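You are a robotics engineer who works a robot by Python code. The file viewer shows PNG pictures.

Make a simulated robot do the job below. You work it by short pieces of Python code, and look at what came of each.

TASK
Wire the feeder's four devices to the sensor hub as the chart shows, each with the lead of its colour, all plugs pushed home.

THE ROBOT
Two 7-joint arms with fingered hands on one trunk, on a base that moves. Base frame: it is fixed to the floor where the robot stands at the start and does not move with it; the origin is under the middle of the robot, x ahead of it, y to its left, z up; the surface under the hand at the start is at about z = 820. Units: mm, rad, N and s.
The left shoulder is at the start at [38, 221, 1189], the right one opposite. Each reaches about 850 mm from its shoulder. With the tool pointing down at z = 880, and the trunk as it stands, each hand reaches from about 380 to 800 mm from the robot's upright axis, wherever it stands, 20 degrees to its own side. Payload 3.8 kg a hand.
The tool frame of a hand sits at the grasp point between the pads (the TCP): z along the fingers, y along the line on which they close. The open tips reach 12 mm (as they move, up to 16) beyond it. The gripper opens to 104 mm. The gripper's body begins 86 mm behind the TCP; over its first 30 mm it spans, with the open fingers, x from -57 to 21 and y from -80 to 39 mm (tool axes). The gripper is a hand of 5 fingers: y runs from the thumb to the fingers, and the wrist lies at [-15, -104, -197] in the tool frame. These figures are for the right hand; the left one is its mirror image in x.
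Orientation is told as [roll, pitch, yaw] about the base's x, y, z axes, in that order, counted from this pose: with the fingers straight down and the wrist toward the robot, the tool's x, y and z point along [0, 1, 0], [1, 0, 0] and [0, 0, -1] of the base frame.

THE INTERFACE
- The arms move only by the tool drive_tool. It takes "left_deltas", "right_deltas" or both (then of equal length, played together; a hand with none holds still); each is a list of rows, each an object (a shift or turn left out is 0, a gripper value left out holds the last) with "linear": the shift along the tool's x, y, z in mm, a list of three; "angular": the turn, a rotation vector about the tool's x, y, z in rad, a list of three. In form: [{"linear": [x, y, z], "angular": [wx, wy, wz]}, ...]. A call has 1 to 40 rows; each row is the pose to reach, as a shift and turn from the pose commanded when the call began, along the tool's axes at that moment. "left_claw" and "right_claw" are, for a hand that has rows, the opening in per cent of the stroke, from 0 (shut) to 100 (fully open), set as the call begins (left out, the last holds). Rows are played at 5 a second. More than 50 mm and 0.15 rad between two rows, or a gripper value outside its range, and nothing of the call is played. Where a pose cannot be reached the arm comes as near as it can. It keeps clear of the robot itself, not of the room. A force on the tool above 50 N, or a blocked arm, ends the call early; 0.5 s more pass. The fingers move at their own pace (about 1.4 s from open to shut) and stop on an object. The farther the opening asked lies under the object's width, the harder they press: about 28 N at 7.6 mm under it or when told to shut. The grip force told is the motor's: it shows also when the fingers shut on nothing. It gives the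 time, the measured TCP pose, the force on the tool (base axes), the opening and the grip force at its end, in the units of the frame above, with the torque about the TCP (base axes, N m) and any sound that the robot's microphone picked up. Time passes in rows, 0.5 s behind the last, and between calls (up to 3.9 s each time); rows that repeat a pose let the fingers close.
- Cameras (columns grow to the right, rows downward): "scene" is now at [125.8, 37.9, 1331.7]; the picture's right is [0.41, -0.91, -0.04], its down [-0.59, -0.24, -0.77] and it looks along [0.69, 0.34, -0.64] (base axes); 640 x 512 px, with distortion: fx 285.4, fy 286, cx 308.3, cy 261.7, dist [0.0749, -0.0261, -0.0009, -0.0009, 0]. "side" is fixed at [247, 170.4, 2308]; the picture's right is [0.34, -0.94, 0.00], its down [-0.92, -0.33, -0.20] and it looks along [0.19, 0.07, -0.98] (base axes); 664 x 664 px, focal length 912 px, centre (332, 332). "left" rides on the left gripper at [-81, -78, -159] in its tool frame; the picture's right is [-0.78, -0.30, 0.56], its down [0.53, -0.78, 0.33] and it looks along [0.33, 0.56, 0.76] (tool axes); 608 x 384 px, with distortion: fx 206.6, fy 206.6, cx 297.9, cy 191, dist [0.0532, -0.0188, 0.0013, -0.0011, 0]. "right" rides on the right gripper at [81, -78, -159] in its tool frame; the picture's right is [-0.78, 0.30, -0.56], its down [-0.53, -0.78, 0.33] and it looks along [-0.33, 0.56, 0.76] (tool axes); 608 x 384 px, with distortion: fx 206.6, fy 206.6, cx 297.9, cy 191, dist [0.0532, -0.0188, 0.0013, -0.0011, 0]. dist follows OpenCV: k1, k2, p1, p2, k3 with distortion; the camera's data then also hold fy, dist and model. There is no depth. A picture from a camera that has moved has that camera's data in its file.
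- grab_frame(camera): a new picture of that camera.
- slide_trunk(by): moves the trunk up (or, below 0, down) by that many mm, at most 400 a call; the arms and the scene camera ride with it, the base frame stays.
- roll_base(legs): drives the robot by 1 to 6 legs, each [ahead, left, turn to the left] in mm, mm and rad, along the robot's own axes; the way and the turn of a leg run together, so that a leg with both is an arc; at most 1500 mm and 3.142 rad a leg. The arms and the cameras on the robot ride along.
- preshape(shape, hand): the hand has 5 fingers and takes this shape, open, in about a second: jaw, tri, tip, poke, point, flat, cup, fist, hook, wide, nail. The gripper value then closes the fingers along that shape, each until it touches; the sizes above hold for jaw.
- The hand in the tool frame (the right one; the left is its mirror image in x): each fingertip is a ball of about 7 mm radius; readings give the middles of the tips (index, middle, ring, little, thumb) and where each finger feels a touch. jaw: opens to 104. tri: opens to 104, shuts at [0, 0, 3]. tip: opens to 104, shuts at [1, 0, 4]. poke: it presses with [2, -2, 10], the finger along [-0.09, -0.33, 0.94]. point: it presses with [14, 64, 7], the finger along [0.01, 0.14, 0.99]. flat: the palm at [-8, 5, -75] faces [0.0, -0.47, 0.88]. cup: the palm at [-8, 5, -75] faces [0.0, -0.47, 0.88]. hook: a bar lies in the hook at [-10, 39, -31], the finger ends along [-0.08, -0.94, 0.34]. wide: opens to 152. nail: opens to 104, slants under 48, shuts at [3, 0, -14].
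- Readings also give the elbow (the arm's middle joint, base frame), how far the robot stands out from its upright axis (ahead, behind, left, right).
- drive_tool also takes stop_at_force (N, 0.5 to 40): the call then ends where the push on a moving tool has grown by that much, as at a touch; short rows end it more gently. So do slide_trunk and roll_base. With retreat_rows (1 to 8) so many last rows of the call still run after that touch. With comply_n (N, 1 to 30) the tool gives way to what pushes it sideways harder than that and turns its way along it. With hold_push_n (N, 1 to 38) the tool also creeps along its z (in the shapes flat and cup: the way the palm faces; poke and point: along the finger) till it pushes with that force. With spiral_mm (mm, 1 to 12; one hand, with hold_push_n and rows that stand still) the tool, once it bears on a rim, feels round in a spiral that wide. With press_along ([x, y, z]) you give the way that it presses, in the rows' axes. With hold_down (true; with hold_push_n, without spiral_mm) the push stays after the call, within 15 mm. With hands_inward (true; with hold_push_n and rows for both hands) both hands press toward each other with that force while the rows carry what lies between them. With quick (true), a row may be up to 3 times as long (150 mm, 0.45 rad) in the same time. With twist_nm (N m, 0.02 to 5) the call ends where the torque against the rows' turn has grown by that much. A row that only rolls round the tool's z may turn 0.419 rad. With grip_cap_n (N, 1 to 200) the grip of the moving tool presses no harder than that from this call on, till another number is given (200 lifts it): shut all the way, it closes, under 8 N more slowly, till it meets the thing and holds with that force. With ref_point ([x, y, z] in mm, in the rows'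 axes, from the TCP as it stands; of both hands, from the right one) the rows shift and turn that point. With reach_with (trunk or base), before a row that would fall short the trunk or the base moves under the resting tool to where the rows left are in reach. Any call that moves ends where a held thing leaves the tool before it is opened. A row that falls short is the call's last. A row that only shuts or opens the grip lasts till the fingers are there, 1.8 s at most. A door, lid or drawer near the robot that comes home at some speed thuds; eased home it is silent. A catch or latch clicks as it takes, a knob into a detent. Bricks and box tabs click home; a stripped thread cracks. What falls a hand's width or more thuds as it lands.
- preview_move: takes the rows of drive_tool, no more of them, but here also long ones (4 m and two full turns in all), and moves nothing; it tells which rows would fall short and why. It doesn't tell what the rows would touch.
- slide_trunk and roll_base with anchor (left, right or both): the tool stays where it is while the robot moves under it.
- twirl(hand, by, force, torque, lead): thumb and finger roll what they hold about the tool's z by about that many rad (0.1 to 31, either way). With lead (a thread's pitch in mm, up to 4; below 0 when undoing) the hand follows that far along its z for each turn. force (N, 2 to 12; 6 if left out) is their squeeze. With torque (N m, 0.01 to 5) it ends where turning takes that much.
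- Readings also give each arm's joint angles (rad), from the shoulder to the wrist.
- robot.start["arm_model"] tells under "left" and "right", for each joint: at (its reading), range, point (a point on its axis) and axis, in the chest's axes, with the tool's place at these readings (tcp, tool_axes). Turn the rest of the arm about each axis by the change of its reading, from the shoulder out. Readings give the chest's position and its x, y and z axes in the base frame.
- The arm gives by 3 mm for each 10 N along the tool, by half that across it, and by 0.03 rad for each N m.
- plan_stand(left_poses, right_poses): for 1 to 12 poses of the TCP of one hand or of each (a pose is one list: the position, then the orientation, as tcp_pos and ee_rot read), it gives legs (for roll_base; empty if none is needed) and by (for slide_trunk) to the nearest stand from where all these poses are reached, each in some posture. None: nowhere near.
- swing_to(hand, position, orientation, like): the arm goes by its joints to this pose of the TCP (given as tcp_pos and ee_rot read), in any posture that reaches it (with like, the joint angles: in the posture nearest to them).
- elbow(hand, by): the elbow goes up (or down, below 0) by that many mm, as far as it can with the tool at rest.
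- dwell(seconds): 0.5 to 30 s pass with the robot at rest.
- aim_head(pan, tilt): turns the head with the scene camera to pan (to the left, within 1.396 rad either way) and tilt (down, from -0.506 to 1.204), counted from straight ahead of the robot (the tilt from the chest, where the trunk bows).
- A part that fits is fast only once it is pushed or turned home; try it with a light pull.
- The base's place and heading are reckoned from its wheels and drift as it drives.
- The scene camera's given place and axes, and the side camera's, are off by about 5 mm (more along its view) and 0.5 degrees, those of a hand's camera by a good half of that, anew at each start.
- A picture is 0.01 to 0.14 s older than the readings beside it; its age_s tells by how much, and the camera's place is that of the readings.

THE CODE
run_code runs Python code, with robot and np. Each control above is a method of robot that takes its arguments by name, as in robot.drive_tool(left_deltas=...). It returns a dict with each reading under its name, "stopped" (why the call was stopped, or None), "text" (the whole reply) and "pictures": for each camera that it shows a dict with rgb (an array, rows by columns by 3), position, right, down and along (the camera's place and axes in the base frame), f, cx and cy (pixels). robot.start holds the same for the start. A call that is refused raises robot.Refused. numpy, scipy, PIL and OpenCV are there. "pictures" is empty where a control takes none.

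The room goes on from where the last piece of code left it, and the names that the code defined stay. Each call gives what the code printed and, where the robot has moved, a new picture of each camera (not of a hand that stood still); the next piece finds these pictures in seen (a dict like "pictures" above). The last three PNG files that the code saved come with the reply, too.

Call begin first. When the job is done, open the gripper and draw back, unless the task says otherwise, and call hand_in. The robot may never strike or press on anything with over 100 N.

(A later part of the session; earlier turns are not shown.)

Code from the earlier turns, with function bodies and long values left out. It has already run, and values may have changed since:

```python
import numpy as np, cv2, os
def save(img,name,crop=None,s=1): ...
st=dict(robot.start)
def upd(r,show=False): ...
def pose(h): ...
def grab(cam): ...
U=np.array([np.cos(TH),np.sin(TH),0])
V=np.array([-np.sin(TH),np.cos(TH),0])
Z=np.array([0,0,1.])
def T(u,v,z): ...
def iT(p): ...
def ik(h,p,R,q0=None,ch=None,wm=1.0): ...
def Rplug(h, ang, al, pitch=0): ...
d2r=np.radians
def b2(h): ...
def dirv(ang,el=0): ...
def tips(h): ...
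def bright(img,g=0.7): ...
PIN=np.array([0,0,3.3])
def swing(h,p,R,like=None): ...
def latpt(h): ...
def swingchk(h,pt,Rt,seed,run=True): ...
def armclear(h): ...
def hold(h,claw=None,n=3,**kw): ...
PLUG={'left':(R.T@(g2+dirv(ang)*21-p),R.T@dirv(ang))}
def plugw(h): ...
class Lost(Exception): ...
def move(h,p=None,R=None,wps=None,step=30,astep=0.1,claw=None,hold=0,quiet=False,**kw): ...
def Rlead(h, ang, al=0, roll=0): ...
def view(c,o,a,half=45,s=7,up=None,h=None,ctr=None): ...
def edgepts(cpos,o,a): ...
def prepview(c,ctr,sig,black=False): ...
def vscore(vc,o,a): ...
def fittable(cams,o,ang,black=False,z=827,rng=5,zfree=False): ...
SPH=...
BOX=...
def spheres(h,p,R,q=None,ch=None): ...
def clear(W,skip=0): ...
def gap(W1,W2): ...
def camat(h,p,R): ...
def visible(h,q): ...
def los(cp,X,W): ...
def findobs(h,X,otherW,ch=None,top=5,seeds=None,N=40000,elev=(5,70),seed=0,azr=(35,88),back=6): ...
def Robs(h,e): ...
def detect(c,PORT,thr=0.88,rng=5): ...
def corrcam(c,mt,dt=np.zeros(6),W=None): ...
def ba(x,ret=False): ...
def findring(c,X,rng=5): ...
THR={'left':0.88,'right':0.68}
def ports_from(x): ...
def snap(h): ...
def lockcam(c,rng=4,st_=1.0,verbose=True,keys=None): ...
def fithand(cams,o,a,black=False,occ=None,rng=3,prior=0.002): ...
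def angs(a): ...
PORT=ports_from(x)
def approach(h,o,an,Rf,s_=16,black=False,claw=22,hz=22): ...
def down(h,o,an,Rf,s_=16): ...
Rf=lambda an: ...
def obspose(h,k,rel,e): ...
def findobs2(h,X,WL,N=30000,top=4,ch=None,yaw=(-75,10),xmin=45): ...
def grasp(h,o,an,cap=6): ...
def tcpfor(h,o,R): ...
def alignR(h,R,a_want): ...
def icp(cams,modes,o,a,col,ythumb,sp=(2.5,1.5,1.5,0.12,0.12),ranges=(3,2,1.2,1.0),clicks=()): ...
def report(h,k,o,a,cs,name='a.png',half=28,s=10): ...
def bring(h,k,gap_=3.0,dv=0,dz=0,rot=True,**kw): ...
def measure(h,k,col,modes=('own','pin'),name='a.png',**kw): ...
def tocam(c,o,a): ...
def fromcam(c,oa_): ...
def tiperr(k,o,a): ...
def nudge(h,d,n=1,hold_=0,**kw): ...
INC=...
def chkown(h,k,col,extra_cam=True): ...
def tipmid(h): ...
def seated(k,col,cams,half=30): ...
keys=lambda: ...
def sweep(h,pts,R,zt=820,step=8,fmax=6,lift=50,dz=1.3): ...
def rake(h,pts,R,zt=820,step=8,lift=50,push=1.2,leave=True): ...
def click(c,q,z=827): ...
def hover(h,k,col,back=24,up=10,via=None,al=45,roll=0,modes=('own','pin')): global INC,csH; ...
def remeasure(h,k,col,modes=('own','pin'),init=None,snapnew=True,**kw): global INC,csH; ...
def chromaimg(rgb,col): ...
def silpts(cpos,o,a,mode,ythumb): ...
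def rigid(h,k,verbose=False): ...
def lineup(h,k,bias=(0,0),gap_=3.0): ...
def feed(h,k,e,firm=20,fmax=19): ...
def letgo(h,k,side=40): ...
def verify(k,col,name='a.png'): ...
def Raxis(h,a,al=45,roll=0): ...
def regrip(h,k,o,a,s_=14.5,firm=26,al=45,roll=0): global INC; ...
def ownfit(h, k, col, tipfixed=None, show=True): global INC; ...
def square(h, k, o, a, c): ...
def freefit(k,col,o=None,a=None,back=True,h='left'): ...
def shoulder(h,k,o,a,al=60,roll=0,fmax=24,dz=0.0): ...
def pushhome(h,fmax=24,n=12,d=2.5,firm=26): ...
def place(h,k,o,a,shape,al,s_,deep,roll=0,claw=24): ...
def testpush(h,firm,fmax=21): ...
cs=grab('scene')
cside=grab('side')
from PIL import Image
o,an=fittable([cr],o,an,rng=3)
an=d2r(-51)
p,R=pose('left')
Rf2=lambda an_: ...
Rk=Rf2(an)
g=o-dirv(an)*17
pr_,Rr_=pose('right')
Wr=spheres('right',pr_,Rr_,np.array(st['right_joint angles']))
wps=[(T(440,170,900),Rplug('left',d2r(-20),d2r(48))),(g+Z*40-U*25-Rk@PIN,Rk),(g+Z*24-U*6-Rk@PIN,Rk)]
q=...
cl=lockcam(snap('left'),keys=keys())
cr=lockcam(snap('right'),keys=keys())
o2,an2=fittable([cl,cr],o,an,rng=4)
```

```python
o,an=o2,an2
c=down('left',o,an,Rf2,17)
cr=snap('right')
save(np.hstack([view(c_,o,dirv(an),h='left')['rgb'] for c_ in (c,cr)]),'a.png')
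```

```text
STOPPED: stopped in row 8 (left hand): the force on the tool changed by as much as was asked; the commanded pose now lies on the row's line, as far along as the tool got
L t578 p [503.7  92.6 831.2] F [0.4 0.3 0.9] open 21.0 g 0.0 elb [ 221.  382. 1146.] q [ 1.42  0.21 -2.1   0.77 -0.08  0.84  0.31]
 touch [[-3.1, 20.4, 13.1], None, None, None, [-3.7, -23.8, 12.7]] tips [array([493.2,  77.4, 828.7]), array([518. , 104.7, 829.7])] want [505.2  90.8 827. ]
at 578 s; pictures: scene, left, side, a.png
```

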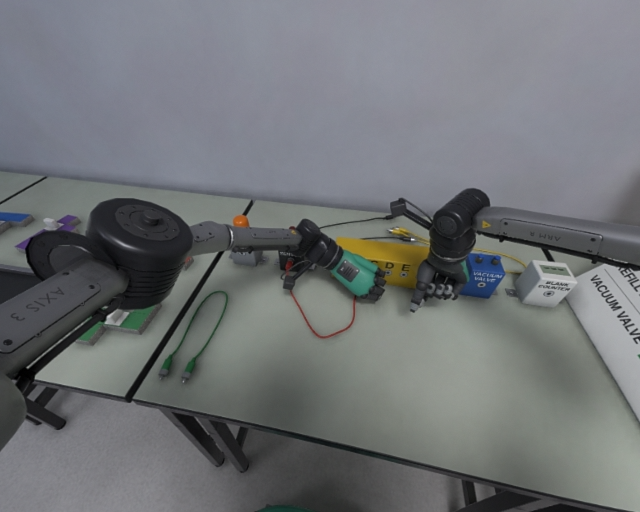

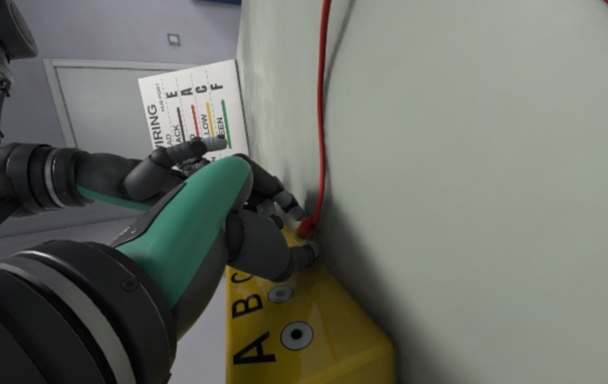

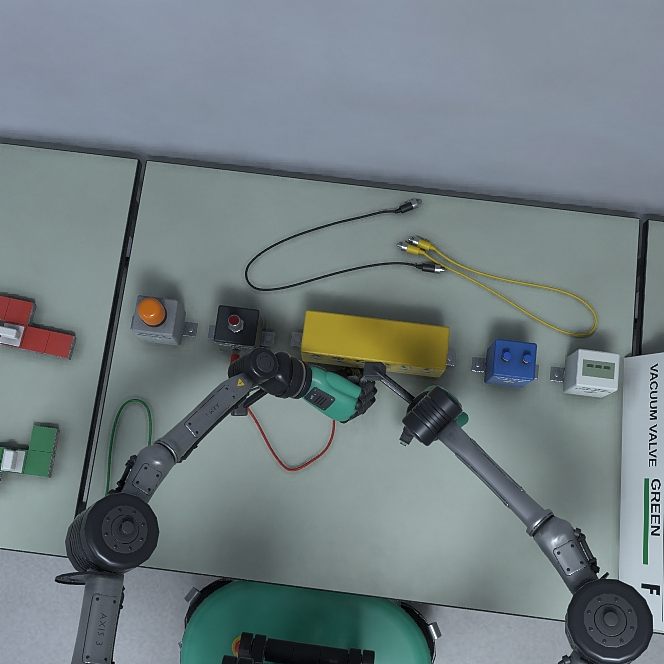

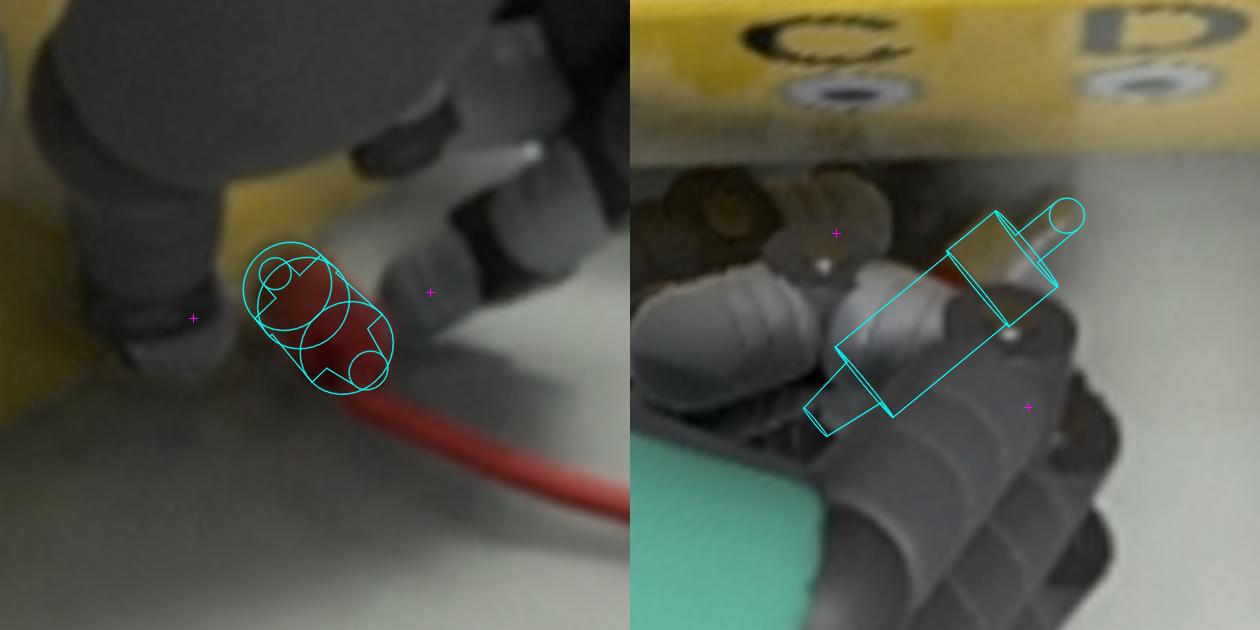

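```python
h='left'
def pressdown(h,n=3,**kw):
    R=pose(h)[1]
    r=hold(h,None,3,hold_push_n=n,press_along=[float(x) for x in R.T@(-Z)],**kw);b2(h);print(' tips',[iT(t).round(1) for t in tips(h)[[0,4]]])
pressdown(h,3)
grasp(h,o,an,6);print(' tips',[iT(t).round(1) for t in tips(h)[[0,4]]]);b2(h)
p,R=pose(h)
move(h,wps=[(p+Z*8-U*3,None),(p+Z*28-U*22,None)],step=7,quiet=True)
cl=snap('left');cr=snap('right')
for c_ in (cl,cr): print({k:findring(c_,PORT[k],4)[1] for k in 'ABCDEF'},THR)
oo,aa=plugw(h)
save(np.hstack([view(c_,oo,aa,h='left')['rgb'] for c_ in (cl,cr)]),'a.png')
```

```text
L t579 p [503.5  91.8 831.5] F [-0.1  0.4  4. ] open 23.3 g 0.0 elb [ 220.  379. 1146.] q [ 1.42  0.2  -2.09  0.76 -0.08  0.85  0.3 ]
 tips [array([493.1,  77.2, 827.6]), array([518.8, 104.6, 829.3])]
grasp s=15.7 open 6.7 g 5.6 [[-1.1, 10.8, 8.3], None, None, None, [-0.9, -6.1, 2.8]]
 tips [array([496.8,  79.8, 826.7]), array([513. ,  98. , 829.5])]
L t581 p [502.7  90.9 831.2] F [-0.4  0.1  4.3] open 6.7 g 5.6 elb [ 221.  376. 1146.] q [ 1.42  0.2  -2.09  0.76 -0.08  0.85  0.3 ]
{'A': np.float64(0.7994292196223706), 'B': np.float64(0.8985227825238967), 'C': np.float64(0.908214398761733), 'D': np.float64(0.2899704342859636), 'E': np.float64(0.0), 'F': np.float64(0.0)} {'left': 0.88, 'right': 0.68}
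{'A': np.float64(0.6070965811874096), 'B': np.float64(0.7339823605984778), 'C': np.float64(0.71945187117605), 'D': np.float64(0.7091291244996412), 'E': np.float64(0.6018958128205607), 'F': np.float64(0.6477874930645278)} {'left': 0.88, 'right': 0.68}
at 582 s; pictures: scene, left, side, a.png
```

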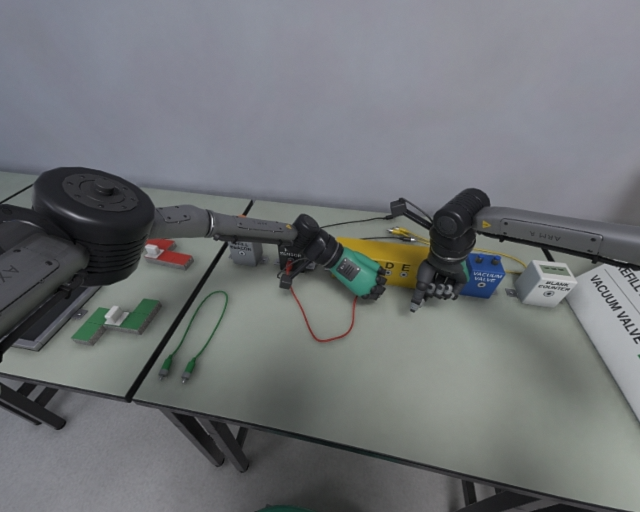

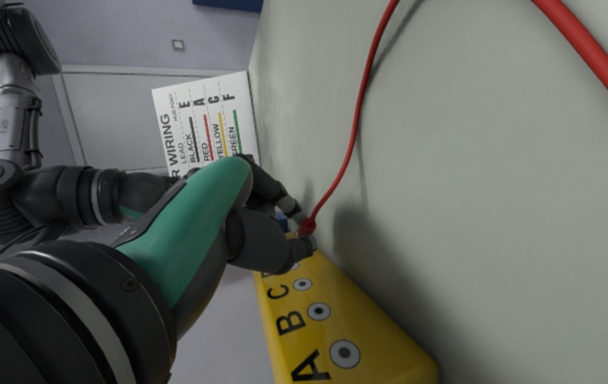

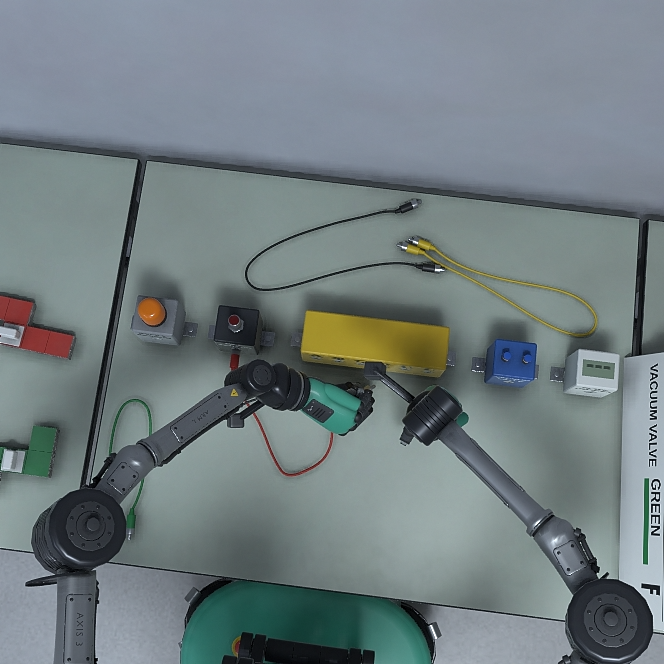

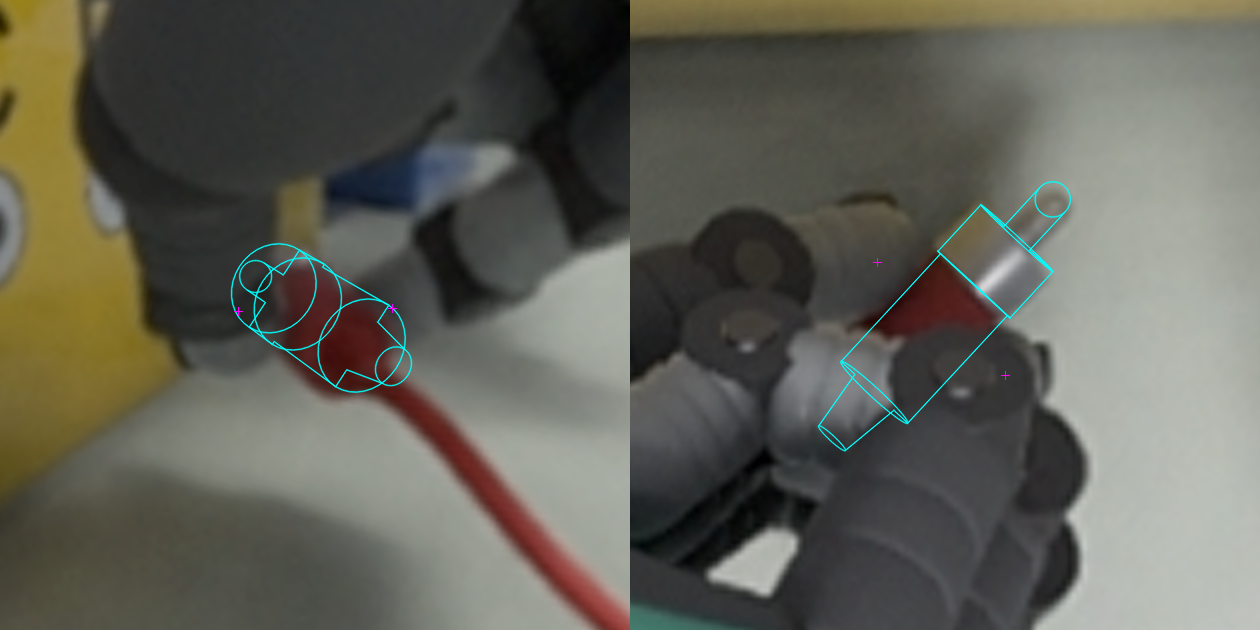

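```python
oo,aa=plugw(h)
# better first guess of the in-hand axis: the plug lies about 6 deg to the right of the hand's axis
p,R=pose(h);a_=dirv(d2r(-48));m_=oo-aa*15.7;PLUG[h]=(R.T@(m_+a_*15.7-p),R.T@a_)
Rv=Rplug('left',d2r(-20),d2r(45))
err=hover(h,'A','red',via=[(T(455,135,868),Rv)])
```

```text
L t586 p [475.5 172.3 880.5] F [-0.   0.3  0.4] open 7.7 g 3.2 elb [ 195.  495. 1208.] q [ 1.66  0.63 -2.17  1.73  0.1  -0.34  0.6 ]
left lock DEF [0.5 1.1 0.6] [-0.2 -0.7  0.7] res 0.07
right lock BCD [-0.3  0.9  0.3] [ 0.7  0.3 -0.3] res 0.08
icp shift [0.52 1.24 0.14] [ 2.6 -1. ] tip sd(v,z) [0.21 0.26] med res 0.11
icp shift [-0.03  0.02  0.  ] [ 0. -0.] tip sd(v,z) [0.2  0.27] med res 0.11
TIP rel port (along,left,up) [-23.59   4.28  10.49] axis [ 2.8 -0.9] inhand [10.7 -0.6 16.6] open 7.7 g 3.2
at 586 s; pictures: scene, left, side, a.png
```

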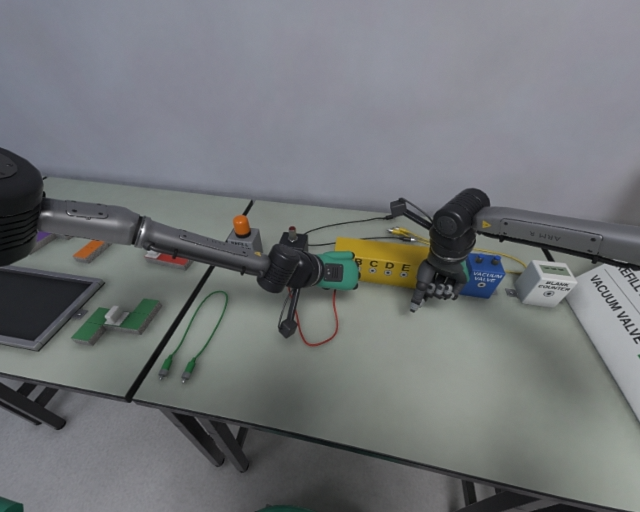

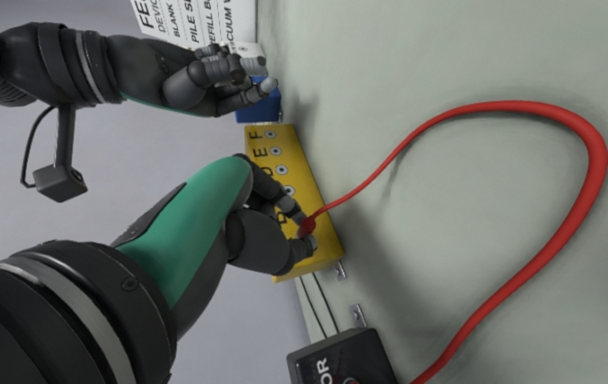

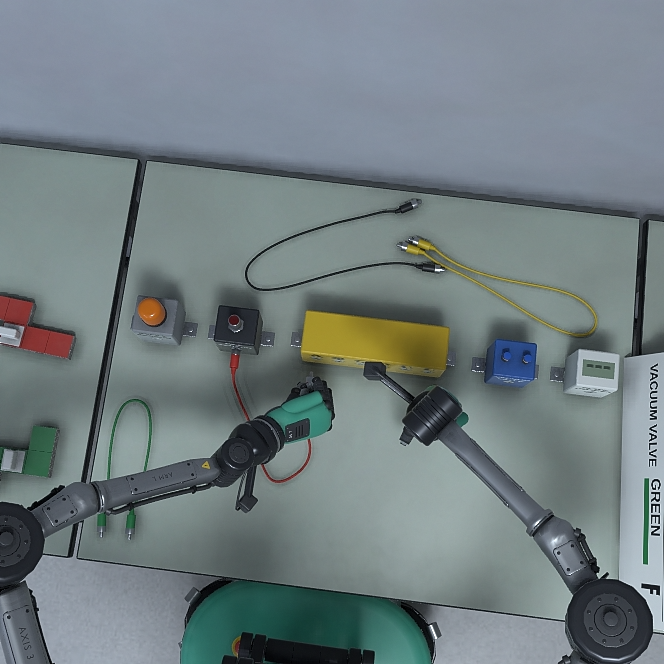

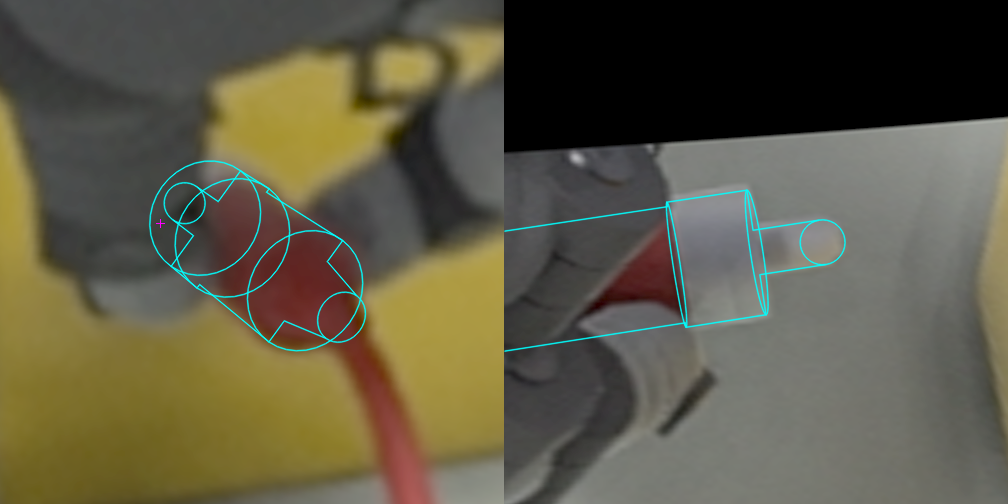

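```python
def seat(h,k,e,fmax=4.0,dmax=7.5,stp=1.0):
    d=e[0]
    if d<-1.5: nudge(h,(-1-d,0,0),2,1);d=-1
    first=True
    while d<dmax+2:
        r,F=nudge(h,(stp,0,0),1,2);d+=stp
        if first and F[0]<-1.3:
            first=False;e2,ax=rigid(h,k);print(' first contact',e2.round(2),'F',F.round(1))
            if e2[0]<0.8:
                nudge(h,(-4,0,0),2,1);print('ON THE FACE');return False
        if F[0]<-fmax or r['stopped']:break
    print(' seat',rigid(h,k)[0].round(2));return True
e=lineup(h,'A')
ok=seat(h,'A',e)
cl=lockcam(snap('left'),keys=keys());cr=lockcam(snap('right'),keys=keys())
oo,aa=fromcam(cl,INC)
save(np.hstack([view(c_,oo,aa,half=30,s=9,h='left')['rgb'] for c_ in (cl,cr)]),'a.png')
```

```text
left lock DEF [0.5 1.4 0.2] [-0.2 -0.3  0.8] res 0.05
 line [-3.31 -0.39  0.09] [-0.1 -0.1]
  t588 p [498.9 169.3 869.6] F [ 0.4 -0.7 -1. ] open 7.7 g 3.1 [[-0.1, 6.6, 4.6], None, None, None, [-1.1, -7.9, 3.1]]
  t589 p [499.1 168.3 868.5] F [-0.3 -0.  -0.4] open 7.7 g 2.7 [[-0.1, 6.0, 4.6], None, None, None, [-1.3, -6.8, 2.6]]
  t590 p [499.8 170.2 868.7] F [-0.6 -0.3 -0. ] open 7.7 g 2.6 [[-0.3, 7.1, 5.1], None, None, None, [-0.9, -7.0, 1.9]]
  t590 p [500.7 169.9 870.3] F [-0.4  0.2 -0.4] open 7.8 g 3.1 [[0.4, 6.5, 5.2], None, None, None, [-0.6, -6.4, 3.5]]
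  t591 p [500.8 170.9 869.8] F [-1.7 -0.4  0. ] open 6.8 g 3.1 [[0.7, 7.7, 4.8], None, None, None, [-1.7, -7.8, 3.8]]
 first contact [ 1.69  0.16 -0.27] F [-1.7 -0.4  0. ]
  t592 p [502.2 170.3 868.3] F [-2.2  0.3 -0.1] open 5.8 g 5.7 [[-1.0, 6.8, 4.6], None, None, None, [-1.4, -6.7, 3.5]]
  t593 p [502.6 170.8 868.4] F [-3.7  0.7 -0. ] open 5.0 g 5.7 [[-1.2, 7.1, 4.8], None, None, None, [-1.2, -7.2, 3.6]]
  t594 p [503.1 171.  868.3] F [-4.2 -0.1  0. ] open 5.0 g 6.1 [[-0.9, 6.9, 4.9], None, None, None, [-1.6, -7.1, 4.9]]
 seat [ 3.2   0.41 -0.01]
left lock DEF [0.5 0.4 0.3] [-0.3 -0.4  0.9] res 0.03
right lock CDEF [-0.2  0.9  0.2] [ 1.   0.3 -0.8] res 0.13
at 594 s; pictures: scene, left, side, a.png
```

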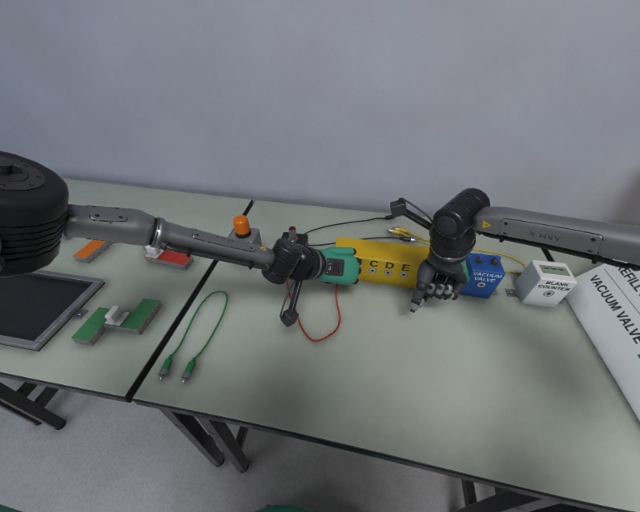

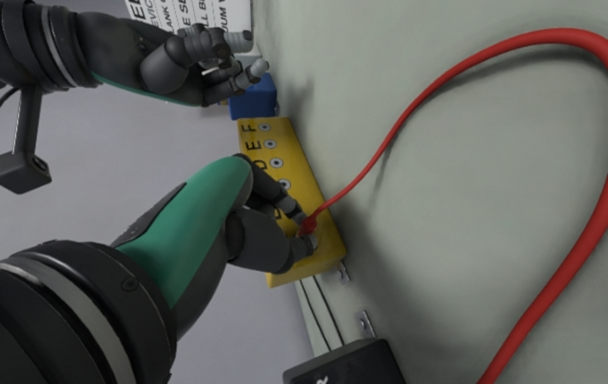

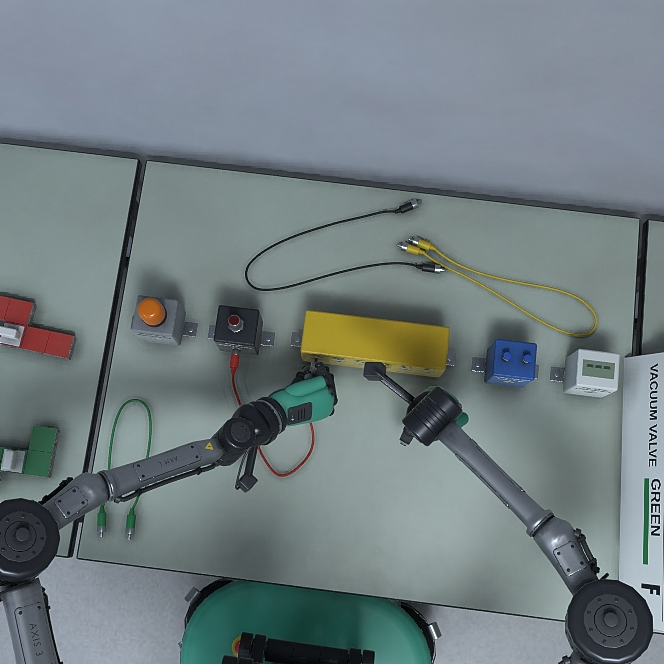

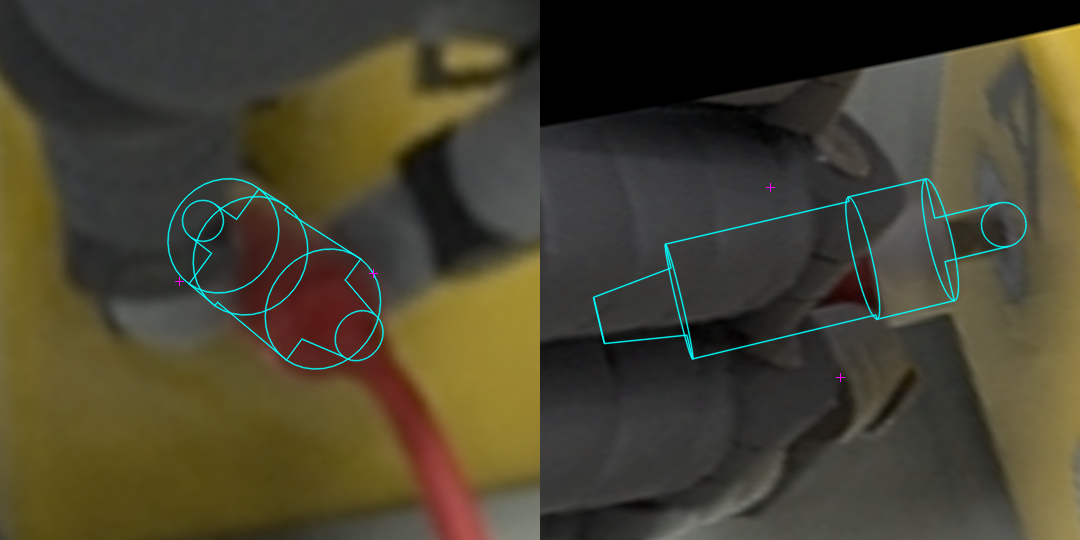

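```python
r,F=nudge(h,(0,0,0),1,2,left_claw=0,grip_cap_n=10)
for i in range(5):
    r,F=nudge(h,(1.0,0,0),1,2)
    if F[0]<-6 or r['stopped']:break
print(rigid(h,'A'))
cl=lockcam(snap('left'),keys=keys());oo,aa=fromcam(cl,INC);im1=view(cl,oo,aa,half=30,s=9,h='left')['rgb']
save(im1,'b.png')
```

```text
t594 p [503.2 171.  869.3] F [-3.9 -0.1  0. ] open 5.9 g 9.6 [[0.2, 6.7, 4.2], None, None, None, [-1.3, -7.7, 3.2]]
  t595 p [503.4 171.  869.8] F [-4.2 -0.4  0.1] open 5.9 g 9.9 [[0.1, 7.0, 4.1], None, None, None, [-0.8, -6.7, 3.3]]
  t596 p [504.7 169.9 868.5] F [-4.7 -0.6  0.1] open 6.0 g 9.7 [[0.2, 7.0, 5.2], None, None, None, [-0.9, -7.0, 3.3]]
  t597 p [504.9 169.8 868.9] F [-5.2 -0.3 -0.4] open 6.0 g 9.8 [[0.4, 7.6, 6.0], None, None, None, [-1.7, -7.0, 2.8]]
  t597 p [505.3 170.7 868.7] F [-6.7 -0.3 -0.4] open 6.2 g 10.3 [[-0.9, 6.1, 4.7], None, None, None, [-0.2, -7.1, 3.1]]
(array([ 4.99, -0.21, -0.35]), array([-0.23, -0.29]))
left lock DEF [0.7 0.2 0.1] [ 0.4 -0.1  0.9] res 0.06
at 597 s; pictures: scene, side, b.png
```

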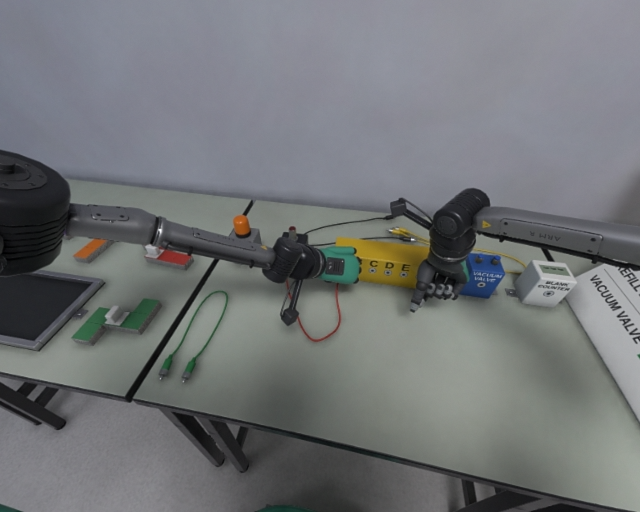

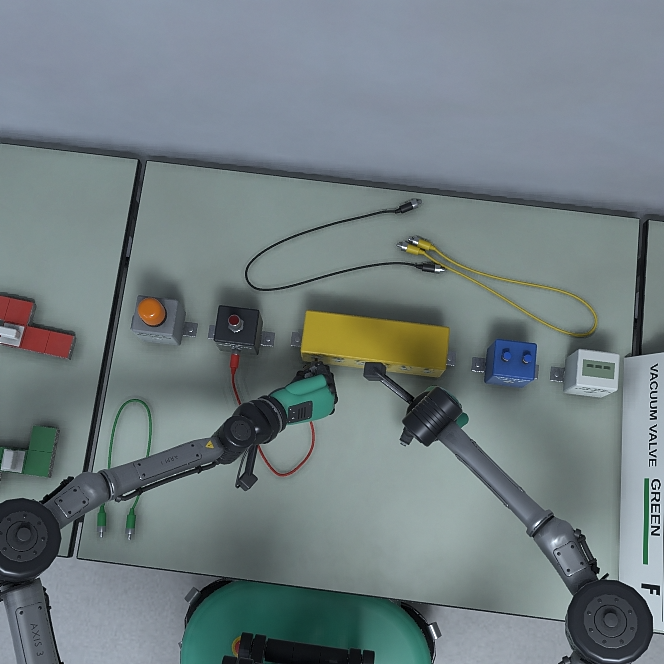

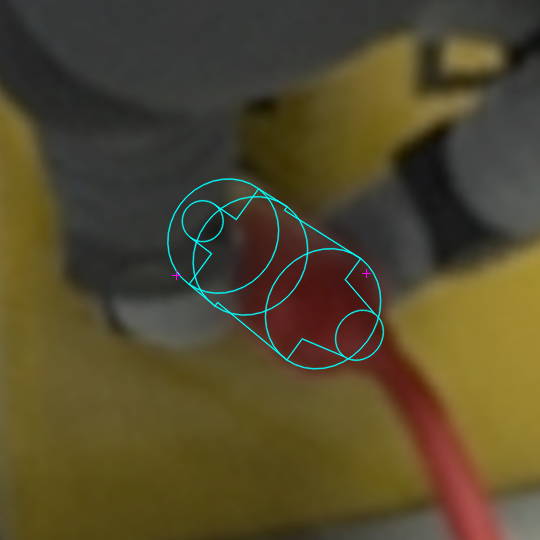

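```python
def push2(h,k,cap0=10,fmax=16,n=12,stp=1.2,capmax=22):
    cap=cap0;F=iT(st[h+'_wrist_force']);ok=False;prev=F[0]
    for i in range(n):
        want=min(capmax,max(cap,round(-F[0]*1.35+4)));kw={}
        if want>=cap+2: cap=want;kw={h+'_claw':0,'grip_cap_n':cap}
        r,F=nudge(h,(stp,0,0),1,2,**kw)
        if 'snap' in r['text'] or 'click' in r['text']: ok=True;break
        if F[0]<-fmax or r['stopped'] or np.hypot(F[1],F[2])>2.6 or F[0]>prev+1.5: print('  give up');break
        prev=F[0]
    print(' push2',rigid(h,k)[0].round(2),'snap',ok);return ok,F
ok,F=push2(h,'A')
cl=lockcam(snap('left'),keys=keys());oo,aa=fromcam(cl,INC);save(view(cl,oo,aa,half=30,s=9,h='left')['rgb'],'b.png')
```

```text
t598 p [507.2 170.6 869.3] F [-6.3  1.6  0.7] open 5.9 g 12.9 [[-3.7, 7.3, 5.1], None, None, None, [-1.9, -6.9, 3.4]]
  t599 p [507.4 170.6 869.3] F [-6.7  1.8  1.6] open 5.8 g 13.0 [[-4.2, 7.0, 4.9], None, None, None, [-2.1, -7.3, 3.3]]
  t599 p [508.8 171.5 869.6] F [-8.4  1.7  1.1] open 5.8 g 13.6 [[-4.8, 7.1, 4.5], None, None, None, [-3.1, -7.1, 3.3]]
  t600 p [508.4 168.2 868.6] F [-8.9 -0.9 -0.1] open 6.2 g 15.3 [[-0.5, 6.6, 4.2], None, None, None, [-1.7, -6.9, 2.8]]
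  t601 p [508.2 168.5 867. ] F [-9.6 -0.9 -0.3] open 6.3 g 14.6 [[-1.6, 7.3, 4.2], None, None, None, [-3.2, -6.0, 3.2]]
  t602 p [508.1 168.5 866.7] F [-10.9  -0.8   0. ] open 6.2 g 17.1 [[-0.9, 7.1, 4.3], None, None, None, [-2.0, -6.3, 3.2]]
  t602 p [508.5 168.5 866.6] F [-13.   -0.9   1. ] open 6.3 g 18.9 [[-1.5, 7.4, 3.5], None, None, None, [-2.1, -6.9, 2.8]]
  t603 p [510.  169.1 869.3] F [-14.1   0.8   1.5] open 6.4 g 21.5 [[-2.1, 7.0, 3.4], None, None, None, [-3.3, -7.1, 2.3]]
  t604 p [510.3 168.9 869.3] F [-15.6   0.7   1.7] open 6.7 g 22.0 [[-2.2, 7.5, 4.3], None, None, None, [-3.7, -6.1, 3.0]]
  t605 p [511.  167.5 867.9] F [-17.6   0.5   1.6] open 6.3 g 22.1 [[-1.5, 7.7, 3.9], None, None, None, [-3.1, -6.6, 3.4]]
  give up
 push2 [10.52 -2.47 -0.78] snap False
left lock DEF [0.1 0.2 1.2] [-0.7 -0.9 -0. ] res 0.04
at 605 s; pictures: scene, left, side, b.png
```

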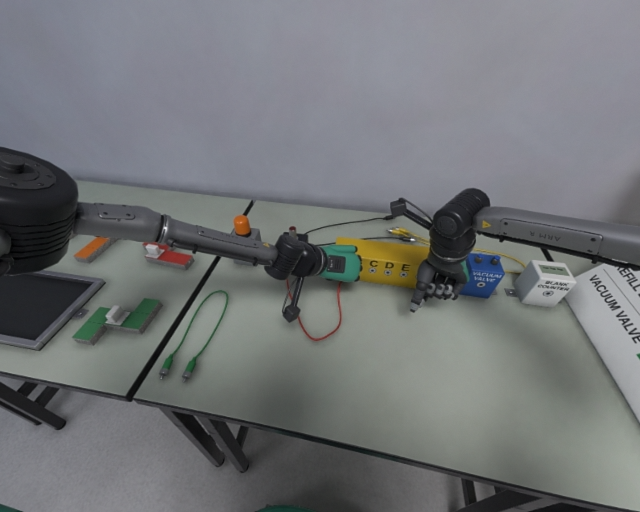

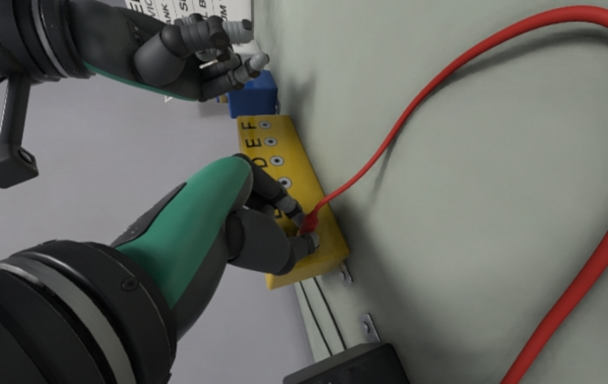

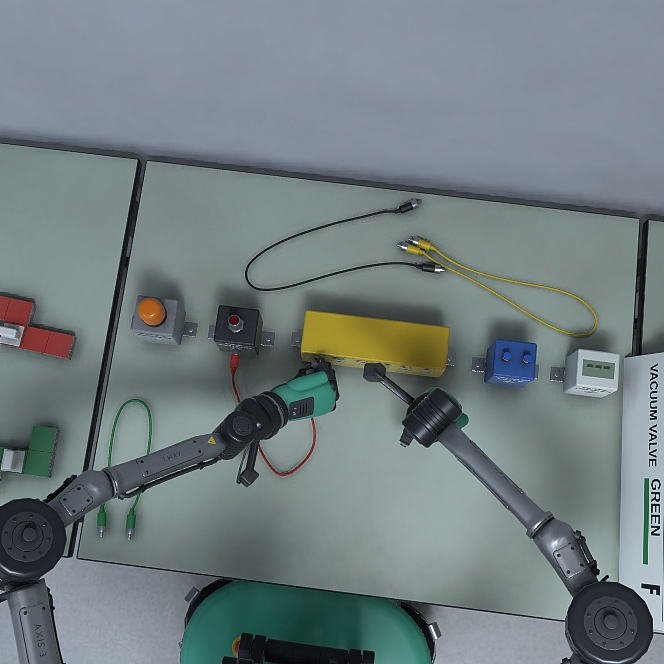

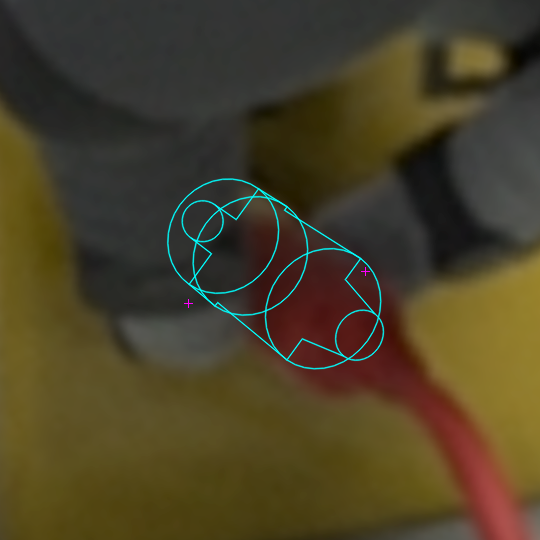

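```python
cr=lockcam(snap('right'),keys=keys())
save(seated('A','red',[cr,cl],half=24),'a.png')
print(st['left_fingertips'],iT(st['left_moment']),[iT(t).round(1) for t in tips(h)[[0,4]]],iT(PORT['A']))
print(r['text'])
```

```text
right lock CDF [-1.1  0.3  0.3] [ 0.   0.6 -0. ] res 0.06
[[-1.3, 10.1, 4.7], [8.0, -2.5, -59.1], [25.0, -4.7, -65.2], [37.6, -5.3, -71.0], [-2.8, -12.3, 3.2]] [-0.    0.04 -0.02] [array([514. , 157.5, 863.7]), array([510.7, 179.8, 863.6])] [528.24 171.7  865.75]
clock: 597.3
left_tcp_pos: [454.6, 278.9, 868.7]
left_ee_rot: [0.794, -0.001, -1.289]
left_wrist_force: [-6.3, -1.5, -1.2]
left_mean force: [-6.43, -1.8, -0.4]
left_moment: [0.0, 0.0, -0.01]
left_opening: 6.2
left_gripper_force: 10.3
left_shape: tip
left_fingertips: [[-1.6, 11.5, 5.6], [8.0, -2.5, -59.1], [25.0, -4.7, -65.2], [37.6, -5.3, -71.0], [0.1, -11.9, 3.0]]
left_touch: [[-0.9, 6.1, 4.7], -, -, -, [-0.2, -7.1, 3.1]]
left_joint angles: [1.613, 0.571, -2.145, 1.564, 0.075, -0.208, 0.579]
left_elbow: [83.9, 512.6, 1199.3]
right_tcp_pos: [419.0, 100.6, 885.6]
right_ee_rot: [-0.047, 0.501, -0.348]
right_wrist_force: [-0.3, 0.2, 0.2]
right_mean force: [-0.15, -0.04, 0.31]
right_moment: [-0.02, -0.01, 0.0]
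right_opening: 21.9
right_gripper_force: 0.1
right_shape: tip
right_fingertips: [[0.8, 17.8, 4.0], [-7.8, -4.2, -46.9], [-25.2, -6.9, -55.7], [-37.1, -8.0, -61.7], [-0.2, -19.2, 2.9]]
right_joint angles: [1.59, 0.536, -1.833, 1.4, -1.717, 1.302, -1.682]
right_elbow: [249.8, -173.2, 1201.7]
left joints allow a turn about the tool's z of: [0.349, -3.316]
trunk travel left (down, up): [-297.0, 160.0]
robot x, y, heading: [-110.7, 97.9, 0.223]
stands out: [610.0, 375.0, 437.0, 421.0]
chest position: [-124.3, 96.9, 1224.9]
chest axes: [[0.9723, 0.2235, -0.0679], [-0.224, 0.9746, 0.0], [0.0662, 0.0152, 0.9977]]
head pan, tilt: [0.199, 0.698]
stops so far: 1
at 605 s; pictures: a.png
```

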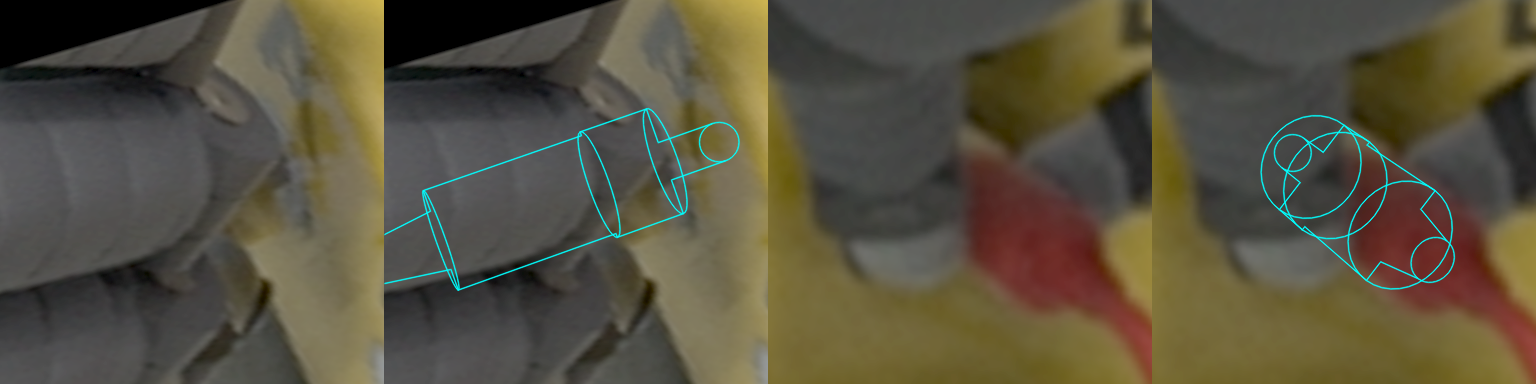

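```python
for d in [(0,1.2,0.7),(0,1.2,0.7),(0,1.0,0.5)]:
    r,F=nudge(h,d,1,2);print([iT(t).round(1) for t in tips(h)[[0,4]]])
    if 'snap' in r['text']:break
cl=lockcam(snap('left'),keys=keys());cr=lockcam(snap('right'),keys=keys())
save(seated('A','red',[cr,cl],half=24),'a.png')
```

```text
t605 p [511.6 169.7 868.6] F [-16.6  -1.9   0.8] open 6.2 g 22.3 [[-2.0, 6.9, 3.6], None, None, None, [-2.4, -6.5, 3.3]]
[array([514.6, 159.8, 864.4]), array([511.3, 182. , 864.3])]
  ! heard: snap
  t606 p [513.2 168.6 870.2] F [-11.8  -2.2   0.1] open 6.0 g 21.8 [[-1.3, 6.8, 4.0], None, None, None, [-3.1, -6.3, 3.0]]
[array([515.3, 157.8, 865.6]), array([512. , 179.7, 865.9])]
left lock DEF [ 0.4  0.5 -0.4] [0.3 0.3 0.8] res 0.03
right lock CDEF [0.2 0.4 1. ] [ 0.2 -0.3  0.5] res 0.09
at 606 s; pictures: scene, side, a.png
```

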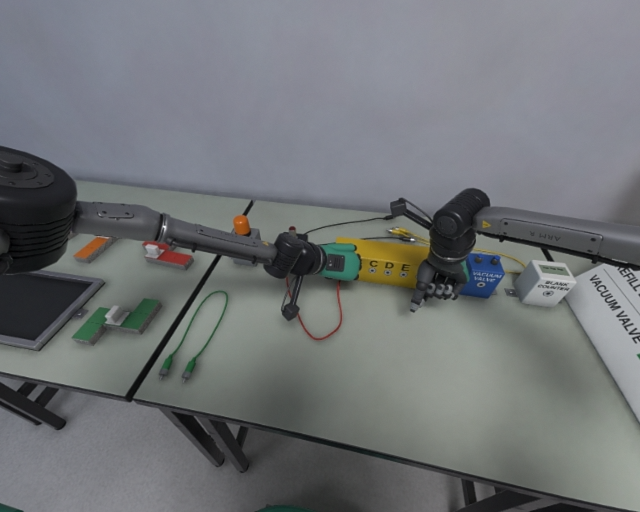

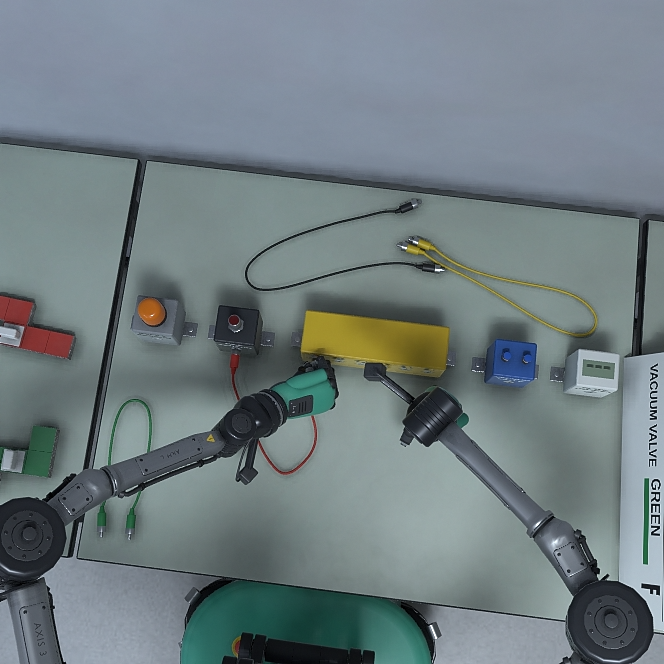

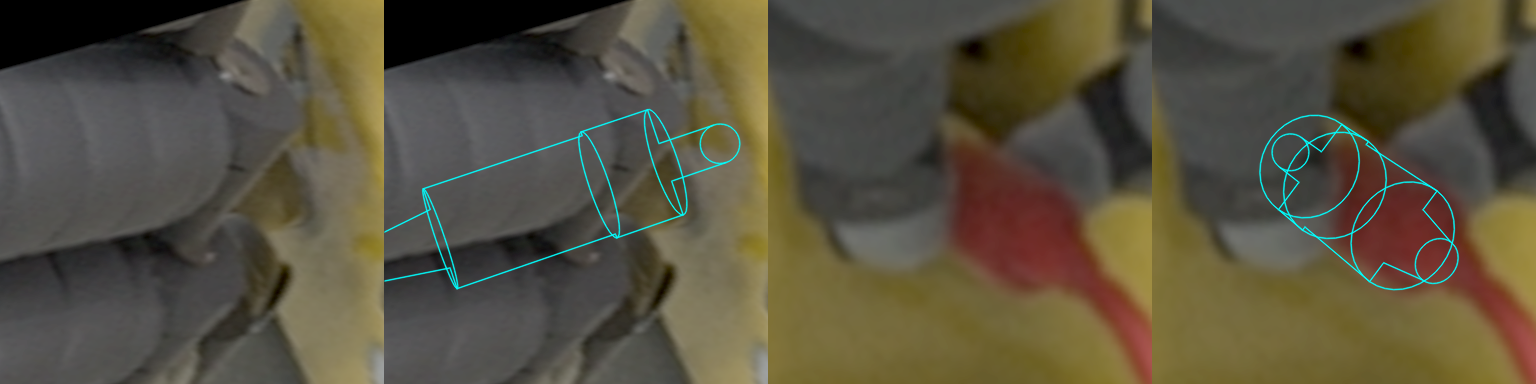

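```python
r,F=nudge(h,(1.2,0,0),1,2)
r,F=nudge(h,(F[0]*0.5,0,0),2,2)
letgo(h,'A');verify('A','red')
```

```text
t607 p [513.4 168.7 870.2] F [-12.7  -3.1  -0.5] open 6.0 g 22.1 [[-1.9, 7.0, 3.8], None, None, None, [-4.3, -7.6, 3.2]]
  t608 p [511.3 170.5 868.7] F [-5.1 -3.8 -1.3] open 5.5 g 22.7 [[-1.2, 8.2, 4.2], None, None, None, [-1.6, -6.3, 3.7]]
L t613 p [465.2 213.1 940.9] F [-0.2  0.7 -0.1] open 25.0 g 0.1 elb [ 162.  534. 1264.] q [ 1.91  0.78 -2.3   1.89  0.18 -0.24  0.53]
right lock BCD [-1.3  1.4  1. ] [ 1.1  0.6 -0.9] res 0.13
left lock BCDEF [0.1 0.5 0.7] [-0.5 -0.8  0.2] res 0.04
icp shift [-0.4  -1.05  0.02] [2.  5.1] tip sd(v,z) [0.17 0.23] med res 0.11
collar gap 0.47 (array([ 9.5 , -0.26,  2.  ]), array([2.03, 5.05]))
at 613 s; pictures: scene, left, side, a.png
```

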